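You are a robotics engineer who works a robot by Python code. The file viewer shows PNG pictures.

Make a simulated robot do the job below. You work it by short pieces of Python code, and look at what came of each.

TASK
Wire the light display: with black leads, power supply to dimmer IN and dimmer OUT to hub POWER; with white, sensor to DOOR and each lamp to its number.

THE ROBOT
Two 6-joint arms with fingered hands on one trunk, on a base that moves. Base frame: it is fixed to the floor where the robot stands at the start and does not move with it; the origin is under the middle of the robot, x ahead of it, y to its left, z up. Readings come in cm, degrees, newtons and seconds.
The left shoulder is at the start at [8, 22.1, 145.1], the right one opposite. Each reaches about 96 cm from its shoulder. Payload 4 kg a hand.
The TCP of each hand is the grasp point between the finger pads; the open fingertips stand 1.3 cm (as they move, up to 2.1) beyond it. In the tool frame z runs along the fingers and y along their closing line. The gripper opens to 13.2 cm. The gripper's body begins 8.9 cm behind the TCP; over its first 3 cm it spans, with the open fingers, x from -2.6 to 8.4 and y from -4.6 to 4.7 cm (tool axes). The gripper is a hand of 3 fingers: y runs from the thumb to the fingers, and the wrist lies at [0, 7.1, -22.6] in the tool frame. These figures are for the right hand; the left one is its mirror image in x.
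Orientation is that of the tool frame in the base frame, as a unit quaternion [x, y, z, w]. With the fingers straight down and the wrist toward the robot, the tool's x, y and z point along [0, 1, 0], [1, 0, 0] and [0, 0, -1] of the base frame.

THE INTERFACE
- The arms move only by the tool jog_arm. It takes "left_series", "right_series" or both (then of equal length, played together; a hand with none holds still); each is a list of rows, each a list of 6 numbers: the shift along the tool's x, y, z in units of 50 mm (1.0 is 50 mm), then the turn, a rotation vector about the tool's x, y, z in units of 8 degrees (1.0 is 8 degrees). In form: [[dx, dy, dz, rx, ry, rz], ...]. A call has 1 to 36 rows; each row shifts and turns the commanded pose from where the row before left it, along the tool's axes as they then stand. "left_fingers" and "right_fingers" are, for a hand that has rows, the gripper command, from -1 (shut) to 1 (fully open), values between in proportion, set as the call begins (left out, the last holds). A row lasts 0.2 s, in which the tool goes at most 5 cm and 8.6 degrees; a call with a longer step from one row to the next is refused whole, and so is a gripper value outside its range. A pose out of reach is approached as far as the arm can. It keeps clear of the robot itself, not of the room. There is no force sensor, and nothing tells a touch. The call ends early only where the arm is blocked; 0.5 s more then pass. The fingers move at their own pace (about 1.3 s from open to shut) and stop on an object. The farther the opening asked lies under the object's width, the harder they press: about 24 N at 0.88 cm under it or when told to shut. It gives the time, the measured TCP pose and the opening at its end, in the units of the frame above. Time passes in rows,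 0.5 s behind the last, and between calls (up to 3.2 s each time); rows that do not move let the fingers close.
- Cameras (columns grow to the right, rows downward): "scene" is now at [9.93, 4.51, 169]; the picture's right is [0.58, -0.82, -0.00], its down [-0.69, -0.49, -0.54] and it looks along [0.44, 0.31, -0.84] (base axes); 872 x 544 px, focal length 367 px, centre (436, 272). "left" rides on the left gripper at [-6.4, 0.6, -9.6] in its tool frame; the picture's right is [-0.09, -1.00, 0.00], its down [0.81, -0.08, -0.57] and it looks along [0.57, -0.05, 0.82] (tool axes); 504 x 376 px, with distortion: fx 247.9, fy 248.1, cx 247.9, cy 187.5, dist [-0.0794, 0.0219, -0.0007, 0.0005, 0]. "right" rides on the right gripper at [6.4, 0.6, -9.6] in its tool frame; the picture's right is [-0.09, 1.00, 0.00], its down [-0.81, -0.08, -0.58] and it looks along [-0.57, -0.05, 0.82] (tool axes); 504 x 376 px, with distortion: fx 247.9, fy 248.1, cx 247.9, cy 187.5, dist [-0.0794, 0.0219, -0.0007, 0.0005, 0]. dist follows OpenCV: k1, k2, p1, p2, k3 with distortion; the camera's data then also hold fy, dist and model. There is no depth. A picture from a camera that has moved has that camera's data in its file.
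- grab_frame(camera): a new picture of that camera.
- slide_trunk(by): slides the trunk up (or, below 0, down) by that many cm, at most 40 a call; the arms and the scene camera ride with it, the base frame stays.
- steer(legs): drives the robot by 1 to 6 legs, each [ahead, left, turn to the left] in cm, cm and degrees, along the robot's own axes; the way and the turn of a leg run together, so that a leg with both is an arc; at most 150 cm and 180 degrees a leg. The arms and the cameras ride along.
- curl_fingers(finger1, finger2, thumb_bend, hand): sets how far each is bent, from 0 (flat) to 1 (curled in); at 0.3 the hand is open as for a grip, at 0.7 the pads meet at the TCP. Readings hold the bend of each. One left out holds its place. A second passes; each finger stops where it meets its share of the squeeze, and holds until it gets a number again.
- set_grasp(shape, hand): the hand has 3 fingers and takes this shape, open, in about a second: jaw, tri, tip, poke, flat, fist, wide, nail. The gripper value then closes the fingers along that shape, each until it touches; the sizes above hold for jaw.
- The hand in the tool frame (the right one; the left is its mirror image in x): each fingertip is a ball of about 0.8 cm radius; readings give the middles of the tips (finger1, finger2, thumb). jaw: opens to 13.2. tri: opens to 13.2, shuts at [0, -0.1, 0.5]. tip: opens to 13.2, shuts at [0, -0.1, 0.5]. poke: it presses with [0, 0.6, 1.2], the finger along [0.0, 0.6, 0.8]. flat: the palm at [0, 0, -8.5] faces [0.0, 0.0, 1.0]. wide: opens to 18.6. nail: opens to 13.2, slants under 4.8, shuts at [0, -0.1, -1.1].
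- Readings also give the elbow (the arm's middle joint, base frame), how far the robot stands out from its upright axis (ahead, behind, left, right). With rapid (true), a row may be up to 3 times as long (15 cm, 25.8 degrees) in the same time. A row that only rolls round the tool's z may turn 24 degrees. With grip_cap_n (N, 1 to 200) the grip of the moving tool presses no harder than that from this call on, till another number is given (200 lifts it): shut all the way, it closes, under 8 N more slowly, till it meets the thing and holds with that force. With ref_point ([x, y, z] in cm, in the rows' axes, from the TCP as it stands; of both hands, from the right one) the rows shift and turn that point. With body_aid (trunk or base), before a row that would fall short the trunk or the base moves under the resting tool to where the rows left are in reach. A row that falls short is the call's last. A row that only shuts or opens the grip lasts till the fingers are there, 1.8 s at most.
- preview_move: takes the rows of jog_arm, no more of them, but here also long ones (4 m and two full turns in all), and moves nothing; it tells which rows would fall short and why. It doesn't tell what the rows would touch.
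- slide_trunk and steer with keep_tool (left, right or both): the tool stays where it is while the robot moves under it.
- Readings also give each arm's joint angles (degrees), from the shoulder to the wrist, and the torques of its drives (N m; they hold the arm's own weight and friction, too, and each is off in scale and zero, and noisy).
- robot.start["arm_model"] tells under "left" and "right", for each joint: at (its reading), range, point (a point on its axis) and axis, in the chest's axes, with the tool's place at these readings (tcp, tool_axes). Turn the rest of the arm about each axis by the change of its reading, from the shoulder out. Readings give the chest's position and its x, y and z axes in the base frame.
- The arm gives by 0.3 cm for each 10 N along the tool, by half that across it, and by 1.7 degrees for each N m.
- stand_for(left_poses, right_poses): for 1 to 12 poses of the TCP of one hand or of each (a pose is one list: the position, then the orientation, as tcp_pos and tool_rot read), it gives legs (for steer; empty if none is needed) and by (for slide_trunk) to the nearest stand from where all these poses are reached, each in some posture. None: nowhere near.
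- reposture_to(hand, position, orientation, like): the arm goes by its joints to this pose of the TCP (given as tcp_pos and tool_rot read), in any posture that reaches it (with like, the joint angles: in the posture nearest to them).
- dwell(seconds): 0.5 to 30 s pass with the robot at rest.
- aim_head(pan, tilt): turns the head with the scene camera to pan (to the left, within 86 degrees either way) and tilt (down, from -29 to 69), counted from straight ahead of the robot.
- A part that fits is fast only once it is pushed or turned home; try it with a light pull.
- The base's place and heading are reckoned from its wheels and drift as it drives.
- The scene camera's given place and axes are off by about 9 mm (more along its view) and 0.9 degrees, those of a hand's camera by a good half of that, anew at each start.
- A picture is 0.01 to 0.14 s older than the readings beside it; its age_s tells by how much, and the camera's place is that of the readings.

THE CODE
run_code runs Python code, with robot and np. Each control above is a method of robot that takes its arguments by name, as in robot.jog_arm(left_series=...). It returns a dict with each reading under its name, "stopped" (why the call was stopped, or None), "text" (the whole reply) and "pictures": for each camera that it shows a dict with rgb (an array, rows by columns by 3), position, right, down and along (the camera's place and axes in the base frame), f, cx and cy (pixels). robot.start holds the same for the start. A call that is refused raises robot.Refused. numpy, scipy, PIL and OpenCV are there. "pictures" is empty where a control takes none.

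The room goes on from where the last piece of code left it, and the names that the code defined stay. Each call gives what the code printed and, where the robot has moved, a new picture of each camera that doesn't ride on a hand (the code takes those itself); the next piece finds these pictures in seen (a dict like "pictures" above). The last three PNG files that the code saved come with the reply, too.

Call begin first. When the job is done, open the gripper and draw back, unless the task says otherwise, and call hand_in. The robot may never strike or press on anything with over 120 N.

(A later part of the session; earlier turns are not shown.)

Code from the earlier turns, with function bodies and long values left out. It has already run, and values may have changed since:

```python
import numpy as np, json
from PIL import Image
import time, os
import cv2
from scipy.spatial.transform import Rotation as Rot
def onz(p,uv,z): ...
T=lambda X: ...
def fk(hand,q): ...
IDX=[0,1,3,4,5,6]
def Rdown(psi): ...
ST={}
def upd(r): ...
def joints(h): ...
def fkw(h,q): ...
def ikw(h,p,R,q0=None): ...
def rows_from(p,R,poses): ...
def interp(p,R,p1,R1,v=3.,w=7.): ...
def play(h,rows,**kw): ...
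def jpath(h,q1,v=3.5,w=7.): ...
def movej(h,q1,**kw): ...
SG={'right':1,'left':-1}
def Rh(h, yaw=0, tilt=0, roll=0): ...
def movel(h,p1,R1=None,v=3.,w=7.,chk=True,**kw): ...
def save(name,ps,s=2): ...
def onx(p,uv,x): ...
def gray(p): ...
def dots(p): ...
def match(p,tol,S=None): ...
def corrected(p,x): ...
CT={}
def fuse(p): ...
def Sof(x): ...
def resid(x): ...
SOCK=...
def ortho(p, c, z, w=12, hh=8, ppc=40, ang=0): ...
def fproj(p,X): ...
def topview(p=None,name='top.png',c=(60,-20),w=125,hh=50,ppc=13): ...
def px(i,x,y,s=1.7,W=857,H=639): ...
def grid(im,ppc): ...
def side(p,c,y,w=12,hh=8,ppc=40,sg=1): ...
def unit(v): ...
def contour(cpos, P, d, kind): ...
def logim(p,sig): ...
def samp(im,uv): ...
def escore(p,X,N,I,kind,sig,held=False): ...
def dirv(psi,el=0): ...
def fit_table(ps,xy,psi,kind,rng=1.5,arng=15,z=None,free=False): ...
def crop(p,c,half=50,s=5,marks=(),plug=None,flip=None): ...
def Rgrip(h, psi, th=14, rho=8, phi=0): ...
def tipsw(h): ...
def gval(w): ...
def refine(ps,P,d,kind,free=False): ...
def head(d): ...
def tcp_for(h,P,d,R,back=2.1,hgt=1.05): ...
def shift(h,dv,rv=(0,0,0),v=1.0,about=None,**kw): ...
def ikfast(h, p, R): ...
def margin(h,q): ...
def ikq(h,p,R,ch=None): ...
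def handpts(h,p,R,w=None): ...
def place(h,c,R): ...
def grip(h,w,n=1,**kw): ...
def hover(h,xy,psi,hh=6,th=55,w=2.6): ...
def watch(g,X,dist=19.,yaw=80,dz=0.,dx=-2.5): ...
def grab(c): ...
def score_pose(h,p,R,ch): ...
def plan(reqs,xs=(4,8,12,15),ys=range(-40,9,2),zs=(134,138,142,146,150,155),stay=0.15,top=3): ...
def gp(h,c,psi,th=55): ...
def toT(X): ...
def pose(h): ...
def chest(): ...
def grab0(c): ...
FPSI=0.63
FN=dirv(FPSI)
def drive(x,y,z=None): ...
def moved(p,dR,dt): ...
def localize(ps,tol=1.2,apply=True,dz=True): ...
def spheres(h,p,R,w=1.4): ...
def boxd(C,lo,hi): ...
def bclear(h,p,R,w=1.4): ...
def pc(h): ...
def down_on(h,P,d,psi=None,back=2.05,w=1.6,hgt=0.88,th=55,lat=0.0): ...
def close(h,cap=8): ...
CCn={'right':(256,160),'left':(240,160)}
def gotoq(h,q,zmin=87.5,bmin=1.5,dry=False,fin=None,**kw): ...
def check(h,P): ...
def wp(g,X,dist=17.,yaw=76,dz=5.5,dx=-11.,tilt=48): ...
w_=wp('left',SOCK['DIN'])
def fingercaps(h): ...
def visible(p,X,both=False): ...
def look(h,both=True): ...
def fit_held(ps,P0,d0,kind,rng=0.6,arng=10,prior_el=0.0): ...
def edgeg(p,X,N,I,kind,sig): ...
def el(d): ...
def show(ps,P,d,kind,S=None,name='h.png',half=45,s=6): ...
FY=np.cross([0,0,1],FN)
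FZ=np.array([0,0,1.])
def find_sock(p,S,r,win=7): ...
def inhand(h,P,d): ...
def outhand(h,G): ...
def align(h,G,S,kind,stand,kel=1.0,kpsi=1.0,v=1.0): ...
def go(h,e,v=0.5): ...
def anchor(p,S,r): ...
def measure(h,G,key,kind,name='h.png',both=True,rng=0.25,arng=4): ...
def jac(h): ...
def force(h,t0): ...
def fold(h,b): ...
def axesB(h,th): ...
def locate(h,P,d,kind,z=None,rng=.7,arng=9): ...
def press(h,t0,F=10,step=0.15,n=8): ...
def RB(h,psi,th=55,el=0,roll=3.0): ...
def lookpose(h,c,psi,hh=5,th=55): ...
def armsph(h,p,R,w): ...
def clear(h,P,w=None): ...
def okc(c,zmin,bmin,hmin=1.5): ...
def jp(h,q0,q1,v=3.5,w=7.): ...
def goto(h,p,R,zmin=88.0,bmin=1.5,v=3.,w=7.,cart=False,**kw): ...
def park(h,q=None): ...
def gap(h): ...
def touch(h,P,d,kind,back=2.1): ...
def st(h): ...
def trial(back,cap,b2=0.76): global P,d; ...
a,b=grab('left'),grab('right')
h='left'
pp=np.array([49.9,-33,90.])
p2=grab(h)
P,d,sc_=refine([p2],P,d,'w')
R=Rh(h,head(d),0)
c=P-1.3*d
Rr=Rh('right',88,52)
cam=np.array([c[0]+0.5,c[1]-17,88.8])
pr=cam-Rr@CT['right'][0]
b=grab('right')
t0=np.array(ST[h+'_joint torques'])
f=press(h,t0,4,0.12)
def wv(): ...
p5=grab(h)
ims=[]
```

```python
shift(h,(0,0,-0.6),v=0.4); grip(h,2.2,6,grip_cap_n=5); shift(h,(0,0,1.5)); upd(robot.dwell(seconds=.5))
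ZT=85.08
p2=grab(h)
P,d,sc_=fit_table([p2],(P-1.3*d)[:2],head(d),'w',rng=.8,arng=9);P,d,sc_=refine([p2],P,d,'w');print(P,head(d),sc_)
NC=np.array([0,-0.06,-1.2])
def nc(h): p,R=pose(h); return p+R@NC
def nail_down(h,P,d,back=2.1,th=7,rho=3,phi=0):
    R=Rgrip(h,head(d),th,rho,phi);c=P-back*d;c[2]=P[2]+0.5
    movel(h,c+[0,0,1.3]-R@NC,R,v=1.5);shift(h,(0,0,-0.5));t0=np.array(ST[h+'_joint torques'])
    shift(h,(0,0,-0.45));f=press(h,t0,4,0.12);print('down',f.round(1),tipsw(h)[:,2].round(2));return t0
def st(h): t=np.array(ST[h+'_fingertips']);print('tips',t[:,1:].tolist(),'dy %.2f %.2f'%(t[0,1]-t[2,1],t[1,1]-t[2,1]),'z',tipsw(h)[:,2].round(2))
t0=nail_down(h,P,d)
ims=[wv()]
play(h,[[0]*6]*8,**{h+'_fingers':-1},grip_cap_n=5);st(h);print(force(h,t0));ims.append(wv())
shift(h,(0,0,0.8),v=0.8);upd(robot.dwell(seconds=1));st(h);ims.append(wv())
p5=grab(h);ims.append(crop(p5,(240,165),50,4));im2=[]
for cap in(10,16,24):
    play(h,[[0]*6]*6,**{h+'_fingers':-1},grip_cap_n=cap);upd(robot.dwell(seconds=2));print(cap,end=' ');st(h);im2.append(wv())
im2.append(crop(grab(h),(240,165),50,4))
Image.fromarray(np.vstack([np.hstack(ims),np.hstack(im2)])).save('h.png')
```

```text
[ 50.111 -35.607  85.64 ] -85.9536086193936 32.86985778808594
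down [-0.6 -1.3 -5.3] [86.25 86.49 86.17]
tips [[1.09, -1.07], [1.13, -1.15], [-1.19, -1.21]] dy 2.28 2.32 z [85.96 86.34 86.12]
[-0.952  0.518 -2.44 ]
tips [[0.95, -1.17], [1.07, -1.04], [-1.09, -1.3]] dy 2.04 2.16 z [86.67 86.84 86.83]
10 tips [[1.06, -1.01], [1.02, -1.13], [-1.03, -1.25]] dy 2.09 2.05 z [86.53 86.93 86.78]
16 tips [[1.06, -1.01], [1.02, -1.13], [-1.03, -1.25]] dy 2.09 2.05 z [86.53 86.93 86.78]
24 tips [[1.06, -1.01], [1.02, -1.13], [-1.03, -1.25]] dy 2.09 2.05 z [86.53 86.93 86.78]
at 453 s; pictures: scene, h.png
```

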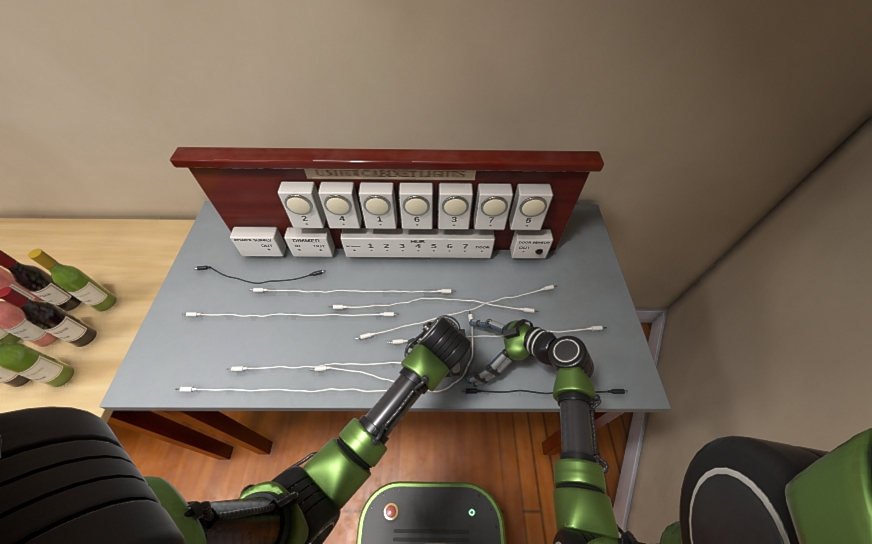

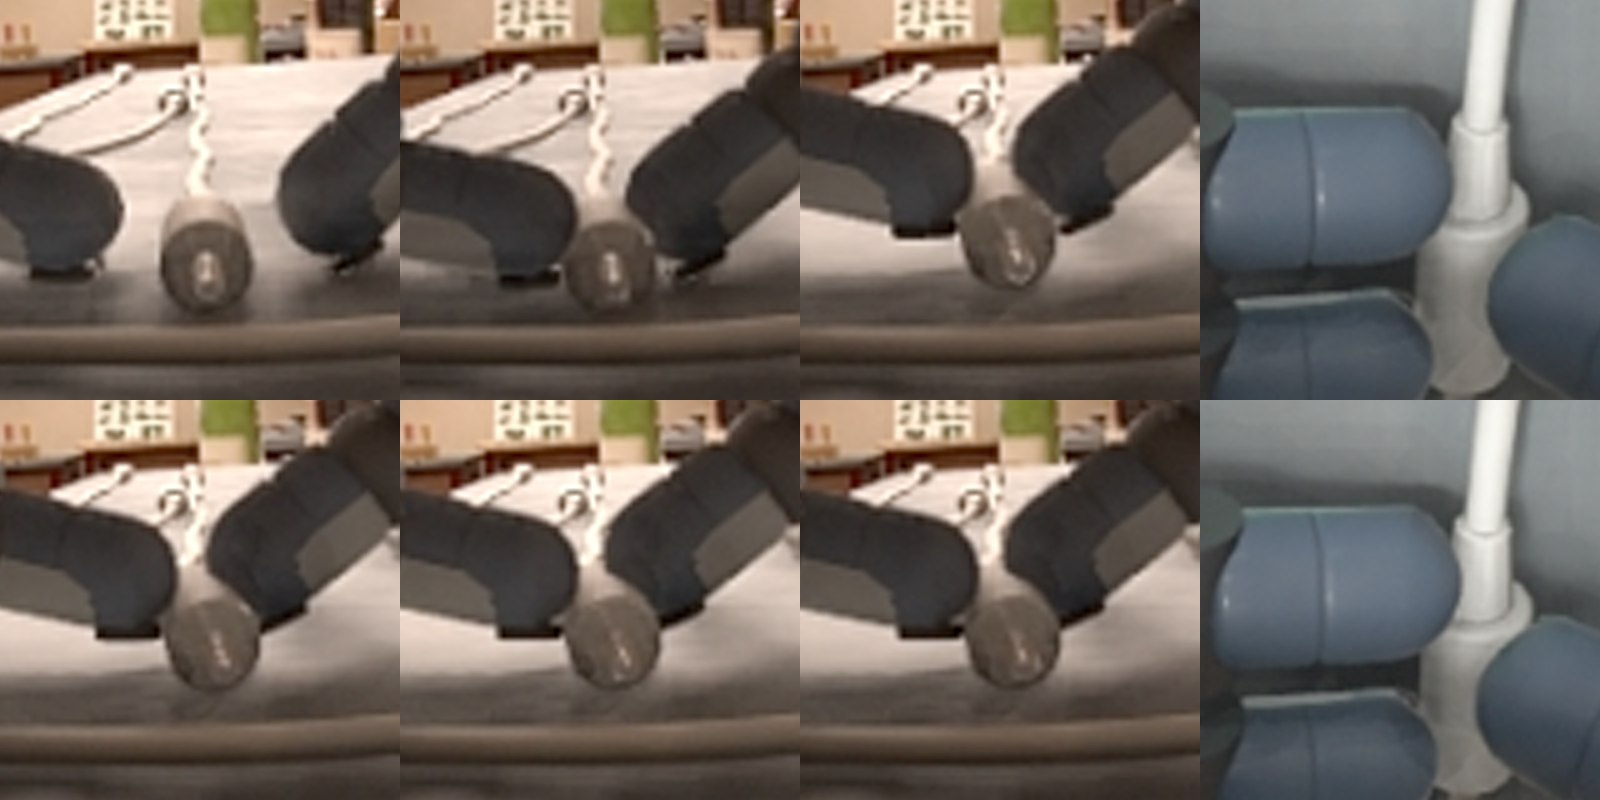

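```python
shift(h,(0,0,-0.55),v=0.3); grip(h,2.2,6,grip_cap_n=5); shift(h,(0,0,1.5)); upd(robot.dwell(seconds=.5))
p2=grab(h)
P,d,sc_=fit_table([p2],(P-1.3*d)[:2],head(d),'w',rng=.8,arng=9);P,d,sc_=refine([p2],P,d,'w');print(P,head(d),sc_)
t0=nail_down(h,P,d,back=2.05,th=2.5,rho=2,phi=3)
f=press(h,t0,7,0.1,3)
ims=[wv()]
play(h,[[0]*6]*8,**{h+'_fingers':-1},grip_cap_n=5);st(h);print(force(h,t0));ims.append(wv())
shift(h,(0,0,0.9),v=0.9);upd(robot.dwell(seconds=1));st(h);ims.append(wv())
p5=grab(h);ims.append(crop(p5,(240,165),50,4));im2=[]
for cap in(10,16,24):
    play(h,[[0]*6]*6,**{h+'_fingers':-1},grip_cap_n=cap);upd(robot.dwell(seconds=2));print(cap,end=' ');st(h);im2.append(wv())
im2.append(crop(grab(h),(240,165),50,4))
Image.fromarray(np.vstack([np.hstack(ims),np.hstack(im2)])).save('h.png')
```

```text
[ 50.35  -35.677  85.64 ] -82.33657863076778 29.33538246154785
down [-0.3  0.8 -6.3] [86.03 86.16 86.15]
tips [[1.04, -1.06], [1.17, -1.1], [-1.36, -1.49]] dy 2.40 2.53 z [85.93 86.09 86.35]
[-3.257  0.31  -6.109]
tips [[1.04, -1.06], [1.17, -1.1], [-1.34, -1.35]] dy 2.38 2.51 z [86.61 86.76 86.87]
10 tips [[1.04, -1.06], [0.98, -1.13], [-1.22, -1.27]] dy 2.26 2.20 z [86.6  86.77 86.79]
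16 tips [[1.04, -1.06], [0.98, -1.13], [-1.25, -1.31]] dy 2.29 2.23 z [86.6  86.77 86.82]
24 tips [[1.03, -0.95], [0.98, -1.13], [-1.06, -1.24]] dy 2.09 2.04 z [86.49 86.77 86.76]
at 478 s; pictures: scene, h.png
```

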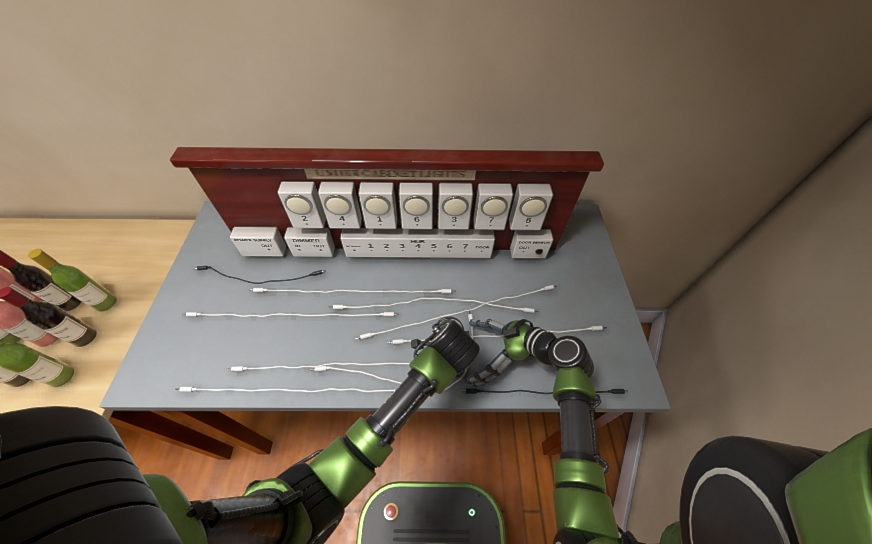

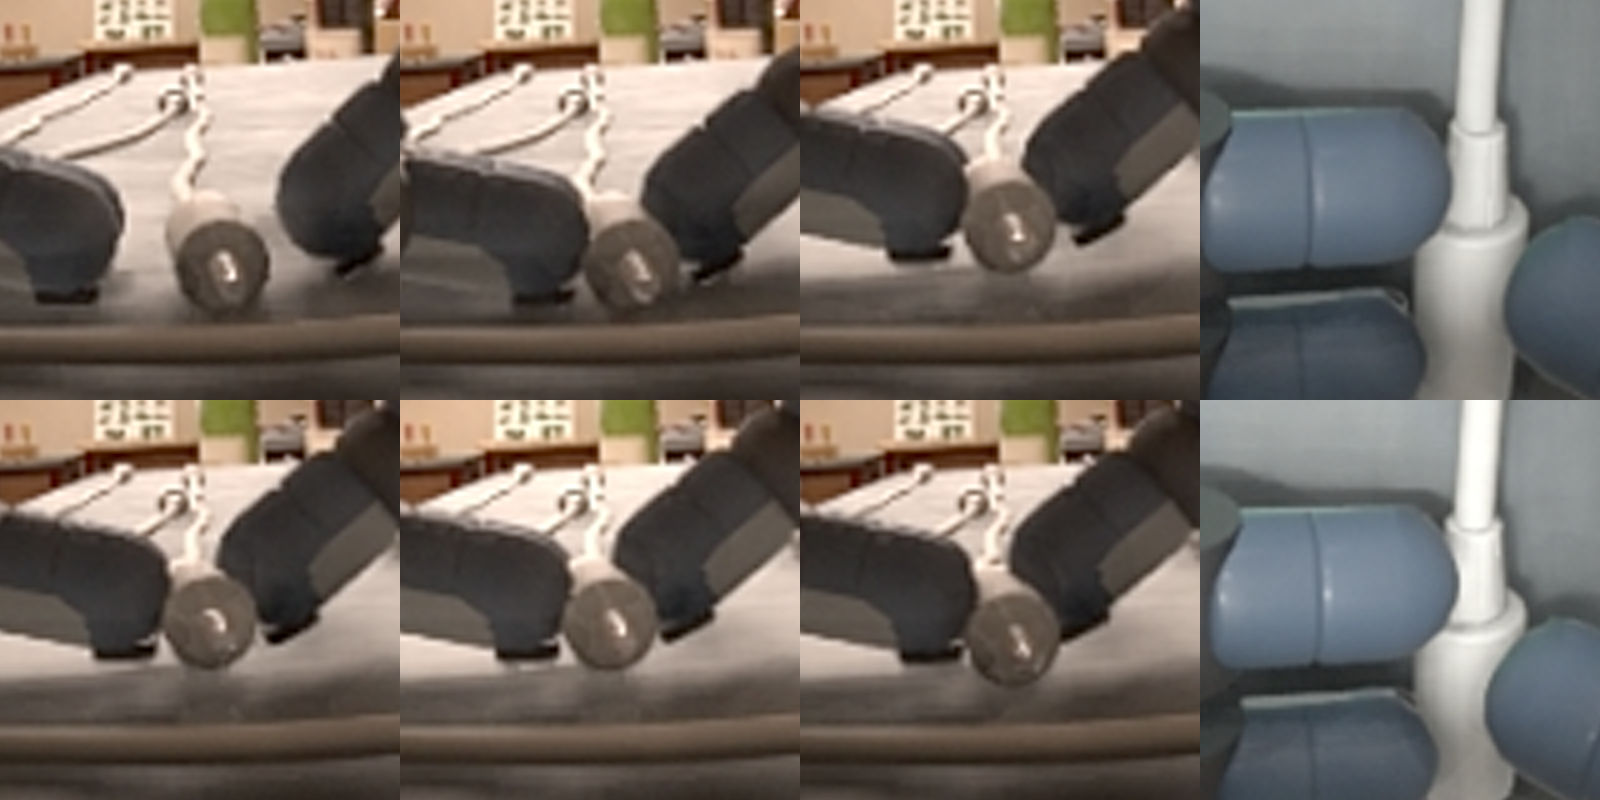

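```python
shift('right',(0,-4,7),v=2)
shift(h,(0,0,6),v=1.5)
R=Rh(h,-10,0);X0=np.array([56,-29,97.]);print(score_pose(h,X0-R@NC,R,chest()[0]))
movel(h,X0-R@NC,R,v=2,w=6)
w_=wp('right',X0,dist=18,yaw=80,dz=-1.5,dx=0,tilt=52);print(score_pose(*w_,chest()[0]))
goto(*w_);upd(robot.dwell(seconds=.5));st(h)
a,b=grab(h),grab('right')
Image.fromarray(np.hstack([crop(a,(240,180),50,6),crop(b,X0+[1,0,0],50,6)[::-1,::-1]])).save('h.png')
```

```text
(-3.3479095624273043, array([ -34.39 ,   19.32 ,    0.   ,   87.332,  -41.722, -118.348,  -82.27 ]))
Traceback (most recent call last):
  File "code66", line 5, in <module>
    movel(h,X0-R@NC,R,v=2,w=6)
    ~~~~~^^^^^^^^^^^^^^^^^^^^^
  File "code9", line 27, in movel
    if e>0.3: raise RuntimeError('unreachable %s %.2f %s'%(h,e,q))
              ^^^^^^^^^^^^^^^^^^^^^^^^^^^^^^^^^^^^^^^^^^^^^^^^^^^^
RuntimeError: unreachable left 3.32 [ -34.433   19.441    0.      87.275  -41.74  -118.317  -82.276]
at 480 s; pictures: scene
```

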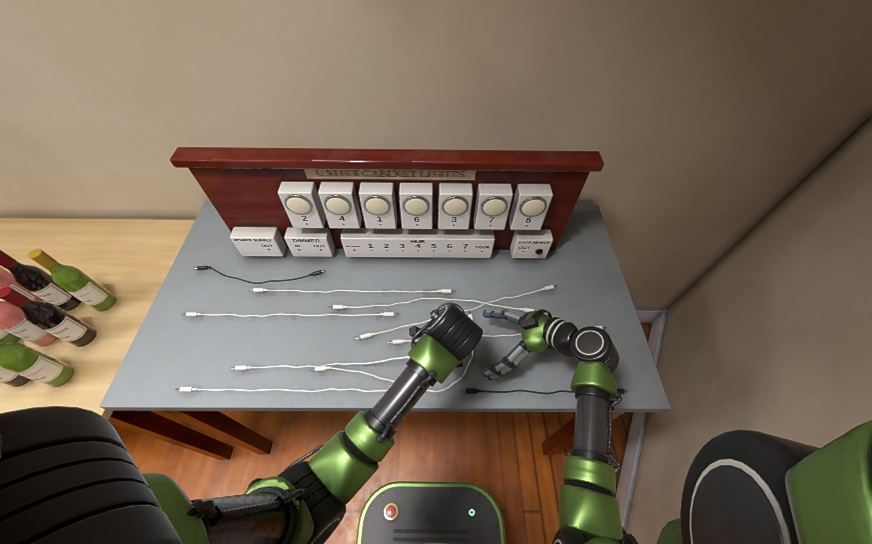

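```python
R=Rh(h,-20,8);X0=np.array([55,-28,96.]);print(score_pose(h,X0-R@NC,R,chest()[0]))
movel(h,X0-R@NC,R,v=2,w=6)
w_=wp('right',X0,dist=18,yaw=80,dz=-1.5,dx=-2,tilt=52);print(score_pose(*w_,chest()[0]))
goto(*w_);upd(robot.dwell(seconds=.5));st(h)
a,b=grab(h),grab('right')
Image.fromarray(np.hstack([crop(a,(240,180),50,6),crop(b,X0+[1,0,0],50,6)[::-1,::-1]])).save('h.png')
```

```text
(7.424824720902777, array([ -35.537,   10.726,    0.   ,   97.318,  -42.851, -107.575,  -85.176]))
(7.218339044512021, array([  -1.796,  -10.054,    0.   ,  104.258,   41.13 ,  -44.06 , -164.782]))
tips [[1.03, -0.95], [1.03, -0.92], [-0.9, -1.47]] dy 1.93 1.93 z [95.65 95.93 96.32]
at 484 s; pictures: scene, h.png
```

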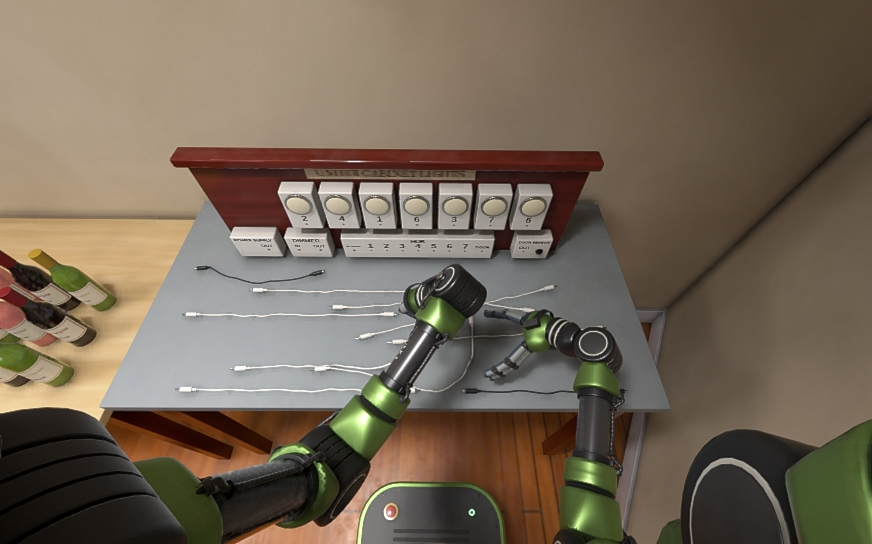

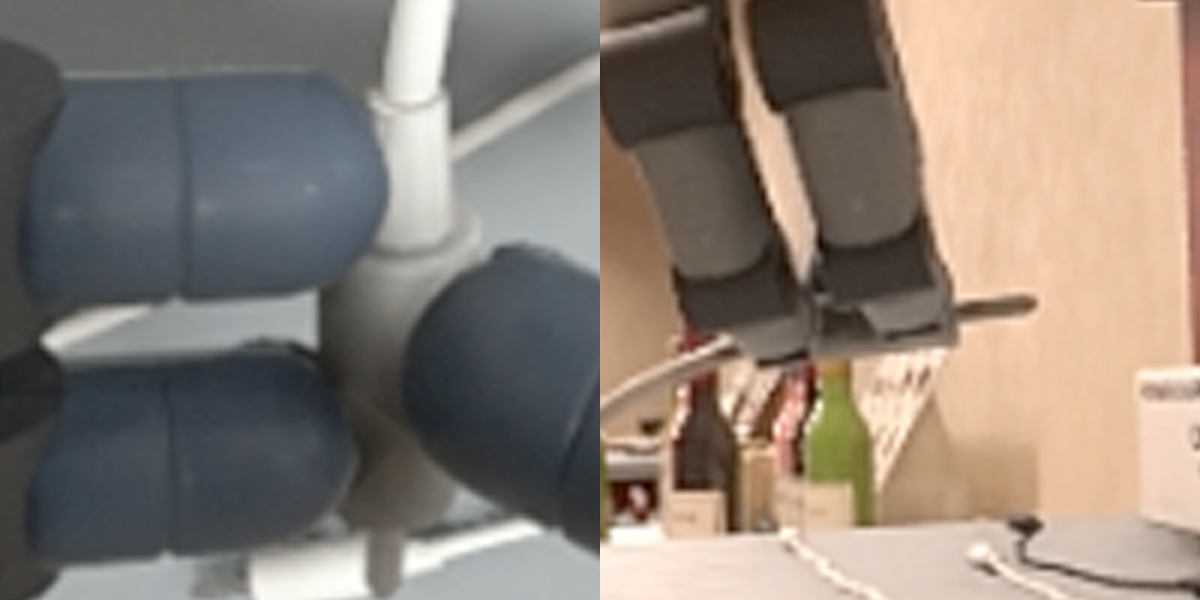

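```python
def fingercaps(h):
    p,R=pose(h);t=np.array(ST[h+'_fingertips'],float);C=[];nail=t[:,2].mean()<-0.5
    for i in range(3):
        x,y,z=t[i]
        if nail: pts=[(x,y,z),(x,y+2.6,z-0.35),(x,y+4.6,-5.2),(x,3,-9)] if i<2 else [(x,y,z),(x,y-1.85,z-1.6),(x,y-4.3,-5.2),(x,-3.2,-9)]
        elif i<2: e=y-1.4; pts=[(x,y,z),(x,3.4+.88*e,-1.15),(x,4.9+.6*e,-4.6),(x,3,-9)]
        else: e=-y-1.5; pts=[(x,y,z),(x,-2.75-.8*e,-1.6),(x,-4.9-.6*e,-4.4),(x,-3.2,-9)]
        pts=np.array(pts)@R.T+p
        for k,r in enumerate((0.76,0.9,1.1)): C+=[(pts[k]+(pts[k+1]-pts[k])*u,r) for u in np.linspace(0,1,7)]
    return np.array([c[0] for c in C]),np.array([c[1] for c in C])
ps=look(h);d0=dirv(-14);P0=nc(h)+2.1*d0+[0,0,-0.75]
P,d,sc_,ax=fit_held(ps,P0,d0,'w',rng=.4);G=inhand(h,P,d);print(G,head(d),el(d),sc_,ax)
show(ps,P,d,'w')
shift('right',(0,-8,8),v=3)
R=Rgrip(h,-90,2.5,2,0);movel(h,np.array([50.1,-33.4,88.5])-R@NC,R,v=2,w=6)
shift(h,(0,0,-2.0),v=0.7);grip(h,2.2,6,grip_cap_n=5);shift(h,(0,0,7),v=2)
```

```text
(array([ 1.823, -0.145, -0.574]), array([ 0.993, -0.083,  0.088])) -15.248582468322914 2.6791543956009667 75.87339088532762 -0.00880221235482357
at 493 s; pictures: scene, h.png
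```

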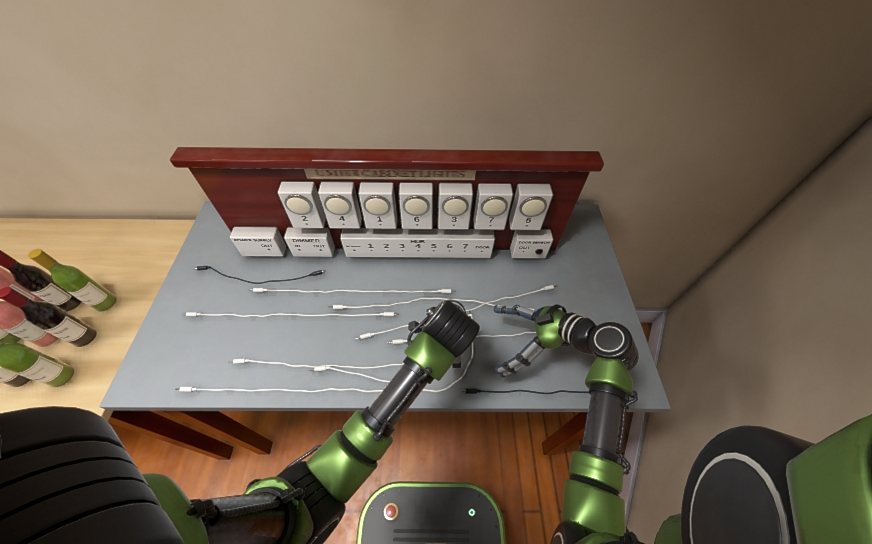

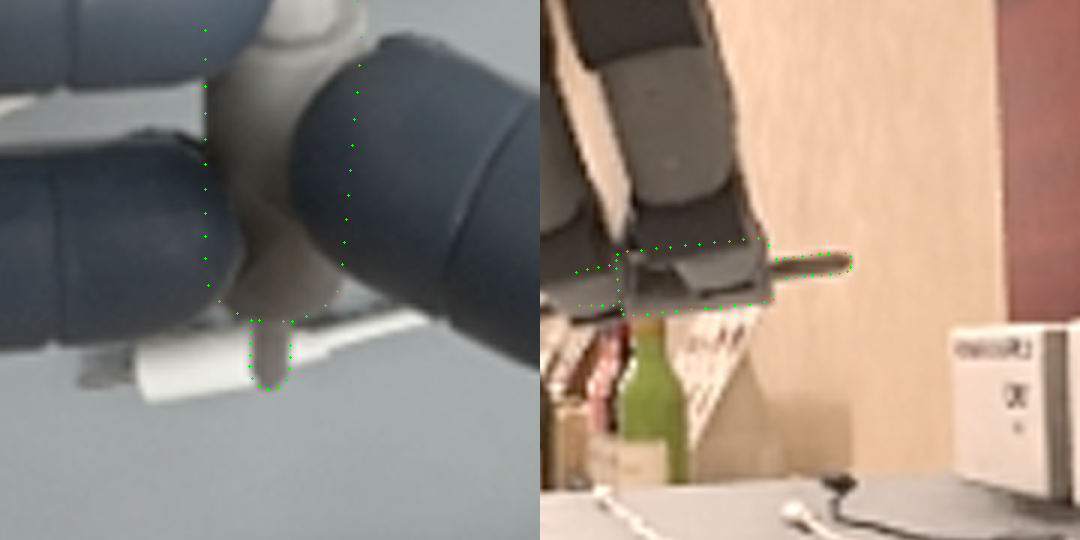

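```python
sph_jaw=spheres
def spheres(h,p,R,w=1.4):
    if ST[h+'_shape']!='nail' or w>5: return sph_jaw(h,p,R,w)
    s=SG[h];e=(w-1.0)/2;L=[(0,-1.4-e,-1.25,.8),(0,-3.2-e,-2.9,.9),(0,-5.7-.7*e,-5.2,1.15),(0,-4.4-.3*e,-7.2,1.1)]
    for x in(1.2,-1.2): L+=[(x,1.3+e,-1.1,.8),(x,2.6+e,-1.25,.8),(x,3.9+e,-1.5,.95),(x,5.0+.8*e,-3.3,.9),(x,5.9+.6*e,-5.2,1.05),(x,4.4+.3*e,-7.2,1.0)]
    L+=[(0,y,-11,2.8) for y in(-1.8,1.8)]+[(s*6.9,.6,-10.2,1.8),(s*4.5,.6,-10.2,.8),(0,0,-14,3),(0,3,-17.6,3.1),(0,7.1,-22.6,4.6)]
    L=np.array(L);return L[:,:3]@R.T+p,L[:,3]
def Rz(a_): return Rot.from_euler('z',a_,degrees=True).as_matrix()
def score_pose(h,p,R,ch,yaw=None):
    q=ikq(h,p,R,(np.array(ch,float),chest()[1] if yaw is None else Rz(yaw)))
    if q is None: return -99,None
    return min(margin(h,q),q[0]+48,(q[3]-10)*0.7,q[1]+45,abs(q[5])-10),q
def base_ok(x,y,yaw):
    Rb=Rz(yaw)[:2,:2]
    for o in[(42.5,39),(39,48),(42,-76),(-6.5,-82),(-30,-70)]:
        v=Rb.T@(np.array(o)-[x,y])
        if abs(v[0])<29+7 and abs(v[1])<27+7: return False
    return x<=15 and -46<=y<=18
def plan(reqs,xs=(3,7,11,14),ys=range(-45,19,3),zs=(136,141,146,152,157),yaws=(-30,-15,0,15,30),stay=0.05,top=3,cont=True):
    c0,Rc=chest();y0=head(Rc[:,0]);out=[]
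    cand=[(x,y,z,a_) for x in xs for y in ys for a_ in yaws if base_ok(x,y,a_) for z in zs]+[(c0[0],c0[1],z,y0) for z in tuple(zs)+(c0[2],)]
    for x,y,z,a_ in cand:
        ch=(x,y,z);m=99;qs=[]
        for h,p,R in reqs:
            s_,q=score_pose(h,p,R,ch,a_);m=min(m,s_)
            if m<-3: break
            if cont and qs and abs(q[6]-qs[-1][6])>170: m=-9;break
            qs.append(q)
        mv=np.hypot(x-c0[0],y-c0[1])
        out.append((min(m,16)-stay*(mv+.3*abs(z-c0[2])+.5*abs(a_-y0))-0.08*abs(a_)-(2 if mv>1 else 0),m,x,y,z,a_,qs))
    out.sort(key=lambda o:-o[0])
    for o in out[:top]: print(np.round(o[1:6],1),[np.round(q[IDX]).astype(int).tolist() for q in o[6]])
    return out[0][2:6]
def npick(h,P,d,back=2.25,dz=0):
    R=Rgrip(h,head(d),2.5,2,3);c=P-back*d;c=np.array([c[0],c[1],ZT+1.05+dz]);return h,c-R@NC,R
def Rins(h,tilt=8,roll=10): return Rgrip(h,FPSI,tilt,roll,4)
def nins(h,key,stand=0.,roll=10):
    R=Rins(h,8,roll);return h,SOCK[key]-(2.0+stand)*FN+[0,0,0.5]-R@NC,R
grip('right',2.0)
upd(robot.set_grasp(shape='nail',hand='right'));grip('right',2.2,6)
t0=time.time()
Pb=np.array([76.7,38,85.6]);db=dirv(97)
stn=plan([npick('right',Pb,db),npick('right',Pb,db,dz=6),nins('right','PS',8),nins('right','PS')],yaws=(0,15,25,35));print(time.time()-t0)
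for k in('PS','H4','H3','L6'):
    print(k,[bclear('right',SOCK[k]-2.0*FN+[0,0,.5]-Rins('right',t_,10)@NC,Rins('right',t_,10),0.6) for t_ in(4,6,8,10)])
```

```text
[ 19.3  11.   18.  152.   25. ] [[-12, 33, 38, -24, -37, -137], [-12, 28, 57, -19, -50, -145], [-1, 9, 82, -31, -95, -67], [3, 21, 64, -31, -88, -67]]
[ 17.3  11.   12.  152.   35. ] [[-6, 32, 39, -27, -39, -132], [-6, 27, 58, -21, -52, -140], [4, 7, 84, -31, -98, -62], [9, 19, 68, -31, -92, -64]]
[ 18.7  11.   15.  152.   35. ] [[-3, 27, 48, -23, -41, -137], [-3, 23, 64, -19, -53, -144], [8, 5, 87, -31, -96, -66], [12, 17, 71, -31, -91, -67]]
1.6761584281921387
PS [(0.06, 10), (0.06, 10), (0.06, 10), (0.06, 10)]
H4 [(-1.03, 22), (-0.53, 20), (-0.09, 20), (0.08, 10)]
H3 [(-1.03, 22), (-0.53, 20), (-0.09, 20), (0.08, 10)]
L6 [(-1.23, 16), (-0.89, 16), (-0.55, 16), (-0.37, 13)]
at 500 s; pictures: scene
```

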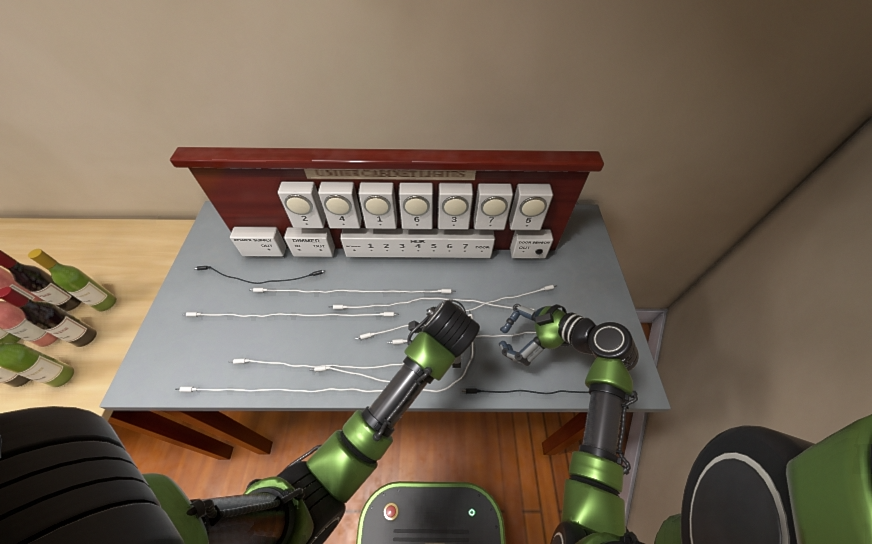

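```python
QP=np.array([-3,-15,0,130,-45,-92,-75.])
print(fkw('right',QP)[0]-chest()[0],fkw('right',QP)[1],fkw('right',QP)[2][[3,5]]-chest()[0])
park('left')
w_=wp('right',SOCK['L3']+[0,0,6.5],dist=22,yaw=72,dz=3,dx=-12,tilt=48);print(score_pose(*w_,chest()[0]))
goto(*w_);upd(robot.dwell(seconds=.5));b=grab('right');localize([b],apply=False)
b,_=anchor(dict(b,caps=None),SOCK['L7'],0.24)
def circ(c,r): an=np.linspace(0,2*np.pi,40);return c+r*(np.outer(np.cos(an),FY)+np.outer(np.sin(an),FZ))
def over(p,c,half,s,curves):
    u,v=np.round(fproj(p,c)[0]).astype(int);im=crop(p,c,half,s)
    for col,X in curves:
        for uv in fproj(p,X): cv2.circle(im,(int(s*(uv[0]-u+half)+(s-1)/2),int(s*(uv[1]-v+half)+(s-1)/2)),1,col,-1)
    return im
cur=[]
for k in('L7','L3','L6'):
    S=SOCK[k];cur+=[((0,255,0),circ(S+[0,0,6.5],3.1)),((255,0,0),circ(S+[0,0,6.5]-0.6*FN,2.7)),((0,0,255),np.array([S+[0,y_,z_] for y_ in(-3.9,3.9) for z_ in(-1.9,11.1)]))]
Image.fromarray(over(b,SOCK['L7']+[0,4,5],110,4,cur)[::-1,::-1]).save('h.png')
```

```text
[ 45.183 -29.373 -45.085] [[-0.816  0.179  0.55 ]
 [ 0.164  0.983 -0.076]
 [-0.554  0.028 -0.832]] [[  1.51  -22.421 -37.212]
 [ 34.038 -20.702 -26.109]]
(19.405804020198644, array([   9.187,   17.953,    0.   ,   97.903,   30.731,  -64.463, -152.594]))
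localize [-0.259 -0.139 -0.052 -0.044] n [4] rms 0.12
at 517 s; pictures: scene, h.png
```

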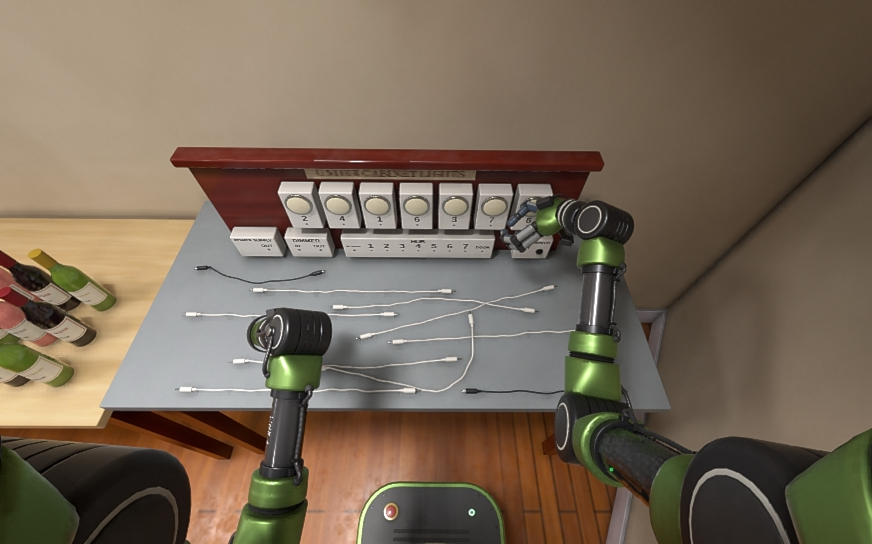

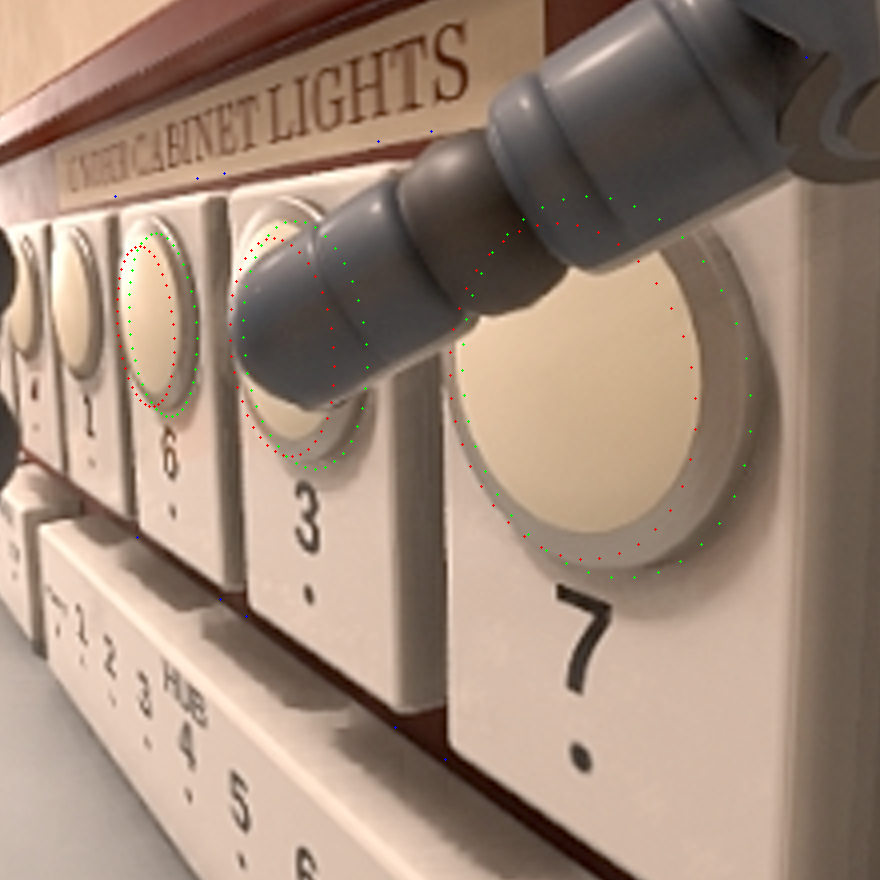

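```python
LY=np.array([SOCK['L%d'%i][1] for i in range(1,8)])
PLUGGED={}
def bclear(h,p,R,w=1.4,skip=None):
    C,r=spheres(h,p,R,w);C2=C.copy();C2[:,0]+=0.011*(C[:,1]+25)
    rad=np.hypot(np.abs(C[:,1:2]-LY[None]).min(1),C[:,2]-107.25)
    D=[boxd(C2,(80.39,-63,86),(90,27,95.2)),boxd(C2,(80.39,-57.5,98.4),(90,7.6,111)),np.hypot(np.maximum(rad-3.1,0),np.maximum(79.72-C2[:,0],0)),boxd(C2,(79,-60.5,89),(90,-58,91.6)),boxd(C2,(84.5,-65,85),(90,29,120)),boxd(C2,(82,-68,115),(90,30,120))]
    for k in PLUGGED:
        if k==skip: continue
        v=C-SOCK[k];t=np.clip(-(v@FN),0,4.5);D.append(np.linalg.norm(v+t[:,None]*FN,axis=1)-np.where(t<2.7,0.55,0.35))
    D=np.min(D,0)-r
    return round(float(D.min()),2),int(D.argmin())
for k in('H4','H3','L6'):
  for ro in(0,10,20):
    print(k,ro,[bclear('right',SOCK[k]-2.05*FN+[0,0,.5]-Rins('right',t_,ro)@NC,Rins('right',t_,ro),0.6) for t_ in(4,6,8,10)])
def drive(x,y,z=None,yaw=0):
    c,Rc=chest();hd=head(Rc[:,0])
    if z is not None and z>c[2]+0.8: upd(robot.slide_trunk(by=float(z-c[2])))
    legs=[];dv=np.array([x-c[0],y-c[1],0]);dy=float(yaw-hd)
    if abs(yaw)<abs(hd)-1.5: legs.append([0,0,dy]);hd=yaw;dy=0
    v=Rz(hd).T@dv
    if np.hypot(v[0],v[1])>1: legs.append([float(v[0]),float(v[1]),0])
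    if abs(dy)>1.5: legs.append([0,0,dy])
    if legs: upd(robot.steer(legs=legs))
    if z is not None and z<c[2]-0.8: upd(robot.slide_trunk(by=float(z-c[2])))
    print('chest',chest()[0].round(1),round(head(chest()[1][:,0]),1))
park('right')
QL=np.array([-33,-12,0,138,-45,-92,-75.])
for yaw in(0,30):
    p_,R_,pts=fk('left',QL);print(Rz(yaw)@p_+[9,14,152],Rz(yaw)@pts[3]+[9,14,152],Rz(yaw)@pts[5]+[9,14,152])
print(robot.preview_move(left_series=rows_from(*pose('left'),jp('left',joints('left'),QL)[1:]))['text'])
```

```text
H4 0 [(-0.74, 22), (-0.09, 22), (0.13, 10), (0.13, 10)]
H4 10 [(-0.37, 21), (0.13, 10), (0.13, 10), (0.13, 10)]
H4 20 [(-0.49, 22), (0.1, 22), (0.13, 10), (0.13, 10)]
H3 0 [(-0.89, 22), (-0.23, 22), (0.13, 10), (0.13, 10)]
H3 10 [(-0.44, 22), (0.13, 10), (0.13, 10), (0.13, 10)]
H3 20 [(-0.37, 21), (0.13, 10), (0.13, 10), (0.13, 10)]
L6 0 [(-0.71, 16), (-0.39, 16), (-0.08, 16), (0.13, 10)]
L6 10 [(-0.55, 17), (-0.23, 17), (0.1, 17), (0.13, 10)]
L6 20 [(-0.48, 17), (-0.17, 17), (0.13, 10), (0.13, 10)]
[ 55.058  22.103 115.147] [ 13.154  38.255 114.572] [ 38.165  21.961 131.694]
[ 44.836  44.047 115.147] [  0.47   37.082 114.572] [ 30.277  35.477 131.694]
every row is in reach
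left fingertips at the last pose, as now bent (base frame): [[48.3, 25.5, 109.4], [49.7, 26.6, 111.1], [46.8, 29.5, 110.0]]
at 520 s; pictures: scene
```

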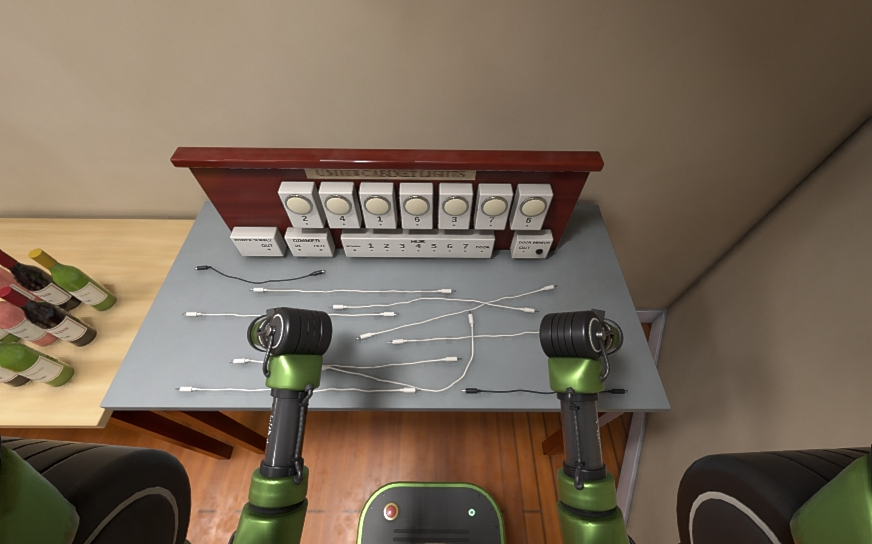

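```python
QL=np.array([-30,-18,0,142,-5,-100,-75.])
p_,R_,pts=fk('left',QL);C,r=spheres('left',Rz(30)@p_+[10,14,152],Rz(30)@R_,2.2);print(Rz(30)@p_+[10,14,152],(C[:,1]+r).max(),(C[:,0]+r).max(),Rz(30)@pts[3]+[10,14,152])
print(base_ok(10,14,30))
park('left',QL)
drive(10,14,152,30)
upd(robot.aim_head(pan=-25,tilt=55))
a,b=grab('left'),grab('right');localize([b]);print(pose('left')[0],pose('right')[0])
save('h.png',[b],1.3)
```

```text
[ 39.472  30.041 111.733] 41.425909665536714 40.68475982968305 [ -2.432  36.867 115.19 ]
True
chest [  9.9  14.5 151.8] 30.1
localize [-0.488  0.133 -0.133 -0.154] n [7] rms 0.05
[ 38.904  30.781 111.846] [ 63.34   11.787 107.086]
at 530 s; pictures: scene, h.png
```

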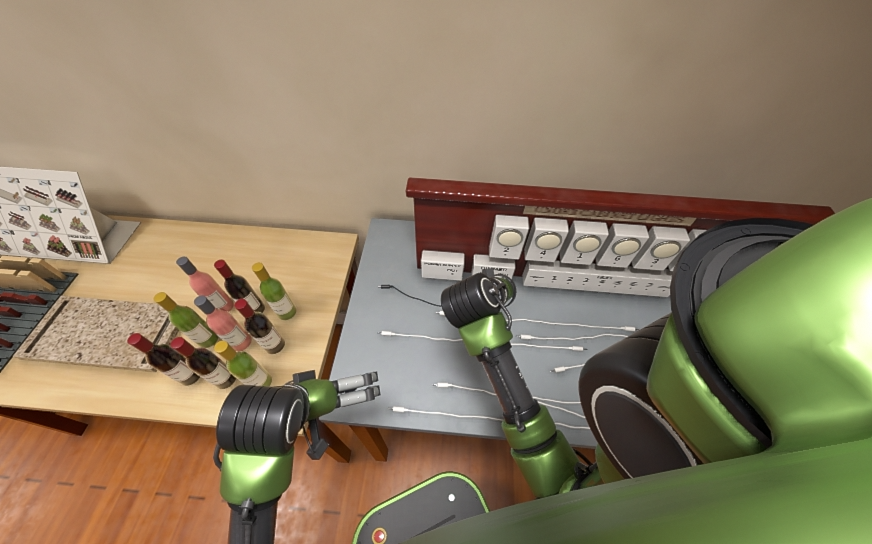

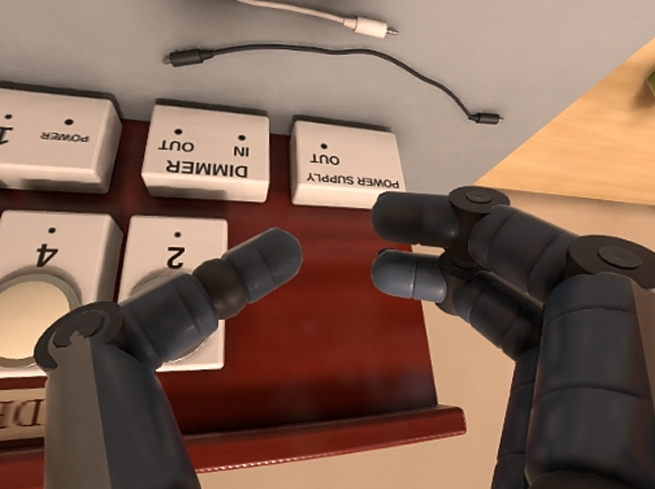

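```python
h='right'
ZT=85.1
def nhover(h,c,psi,hh=4.0):
    R=Rgrip(h,psi,2.5,2,3);return np.array([c[0],c[1],ZT+1.05+hh])-dirv(psi)*0.8-R@NC,R
def nlocate(h,xy,psi,kind,rng=1.5,arng=15,move=True):
    if move:
        if abs(ST[h+'_width']-2.1)>0.35: grip(h,2.1,5)
        goto(h,*nhover(h,xy,psi)); upd(robot.dwell(seconds=.5))
    p2=grab(h)
    P,d,sc_=fit_table([p2],xy,psi,kind,rng=rng,arng=arng);P,d,sc_=refine([p2],P,d,kind)
    print('plug',P.round(2),'psi %.1f fit %.0f'%(head(d),sc_),'clear',bclear(*npick(h,P,d),2.1),'margin %.0f'%score_pose(*npick(h,P,d),chest()[0])[0])
    return P,d,p2
P,d,p2=nlocate(h,(76.7,36.6),97,'b')
save('h.png',[p2['rgb'],cv2.resize(crop(p2,P-d,47,4,plug=(P,d,'b')),(376,376))],1.4)
```

```text
plug [75.8  37.86 85.65] psi 97.8 fit 32 clear (1.22, 18) margin 19
at 534 s; pictures: scene, h.png
```

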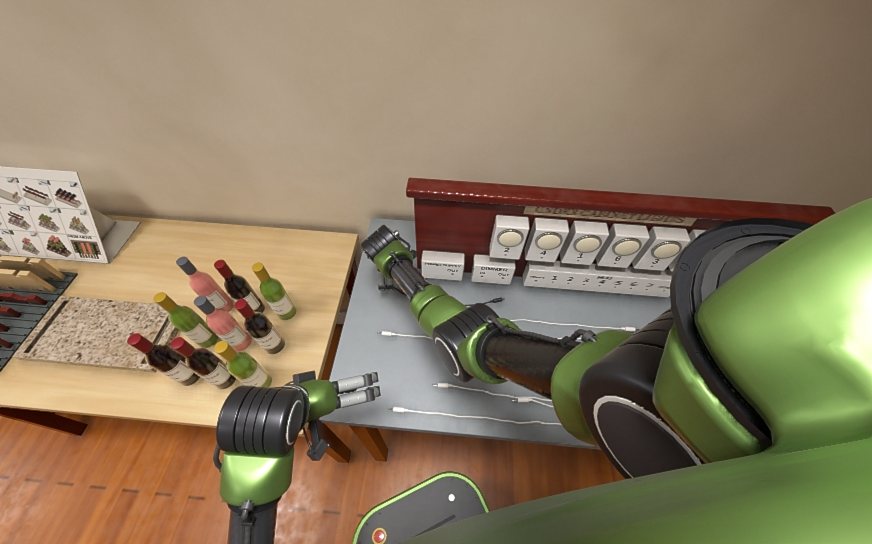

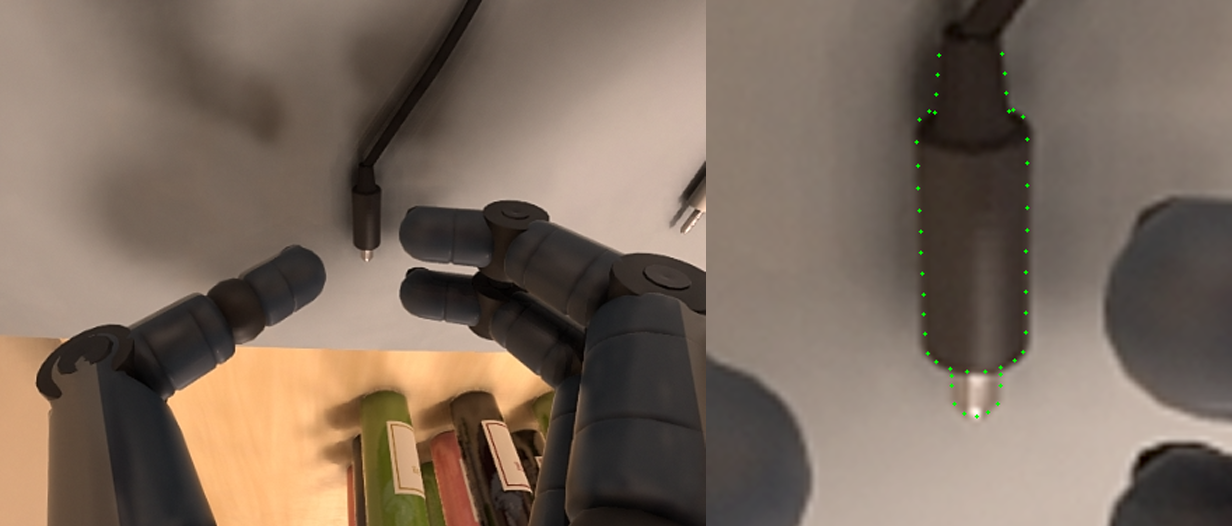

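```python
FR_=lambda h: np.array([-SG[h],0,0.])
def ntouch(h,P,d,kind,back=2.25):
    for it in range(3):
        _,pp,R=npick(h,P,d,back);pp=pp+[0,0,P[2]-ZT-0.55]
        if it==0: movel(h,pp+[0,0,1.3],R,v=1.5);shift(h,(0,0,-0.5))
        else: shift(h,(0,0,0.8));shift(h,(back-bk)*-dn+lat*np.cross([0,0,1],dn),(0,0,dps if abs(dps)>3 else 0),about=nc(h))
        t0=np.array(ST[h+'_joint torques'])
        shift(h,(0,0,-0.5));f=press(h,t0,4,0.12)
        p3=grab(h);zp=tipsw(h)[:2,2].min()-0.35
        Pn,dn,sc_=refine([p3],onz(p3,fproj(p3,P)[0],zp),d,kind);v=Pn-nc(h)
        bk,lat=v@dn,v@np.cross([0,0,1],dn);dps=head(dn)-head(pose(h)[1]@FR_(h))+3*SG[h];dps=(dps+180)%360-180
        print('touch F',f.round(1),'z',tipsw(h)[:,2].round(2),'back %.2f lat %.2f dpsi %.1f fit %.0f'%(bk,lat,dps,sc_))
        P,d=Pn,dn
        if abs(bk-back)<0.13 and abs(lat)<0.22 and abs(dps)<5: break
    return t0,p3,P,d
def ngrab(h,t0,P,d,cap=24):
    press(h,t0,6,0.1,2);G=inhand(h,P,d)
    play(h,[[0]*6]*8,**{h+'_fingers':-1},grip_cap_n=5);st(h)
    shift(h,(0,0,0.9),v=0.9)
    for c_ in(12,cap): play(h,[[0]*6]*6,**{h+'_fingers':-1},grip_cap_n=c_)
    upd(robot.dwell(seconds=1));st(h)
    return G
t0,p3,P,d=ntouch(h,P,d,'b')
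G=ngrab(h,t0,P,d);print(G)
p5=grab(h)
CCn={'right':(256,178),'left':(240,178)}
Image.fromarray(np.hstack([crop(p3,CCn[h],55,5,plug=(P,d,'b')),crop(p5,CCn[h],55,5,plug=(*outhand(h,G),'b'))])).save('h.png')
```

```text
touch F [-1.7  0.4 -4.4] z [86.03 85.98 86.04] back 2.44 lat 0.22 dpsi -0.1 fit 28
touch F [-0.8  0.1 -6.5] z [86.05 85.99 86.09] back 2.19 lat 0.15 dpsi -0.1 fit 26
tips [[1.1, -1.03], [0.99, -0.95], [-1.23, -1.27]] dy 2.33 2.22 z [85.95 85.97 86.16]
tips [[0.95, -1.12], [0.97, -0.99], [-0.95, -1.59]] dy 1.90 1.92 z [86.42 86.39 86.87]
(array([-2.172, -0.044, -0.612]), array([-0.998, -0.055,  0.036]))
at 552 s; pictures: scene, h.png
```

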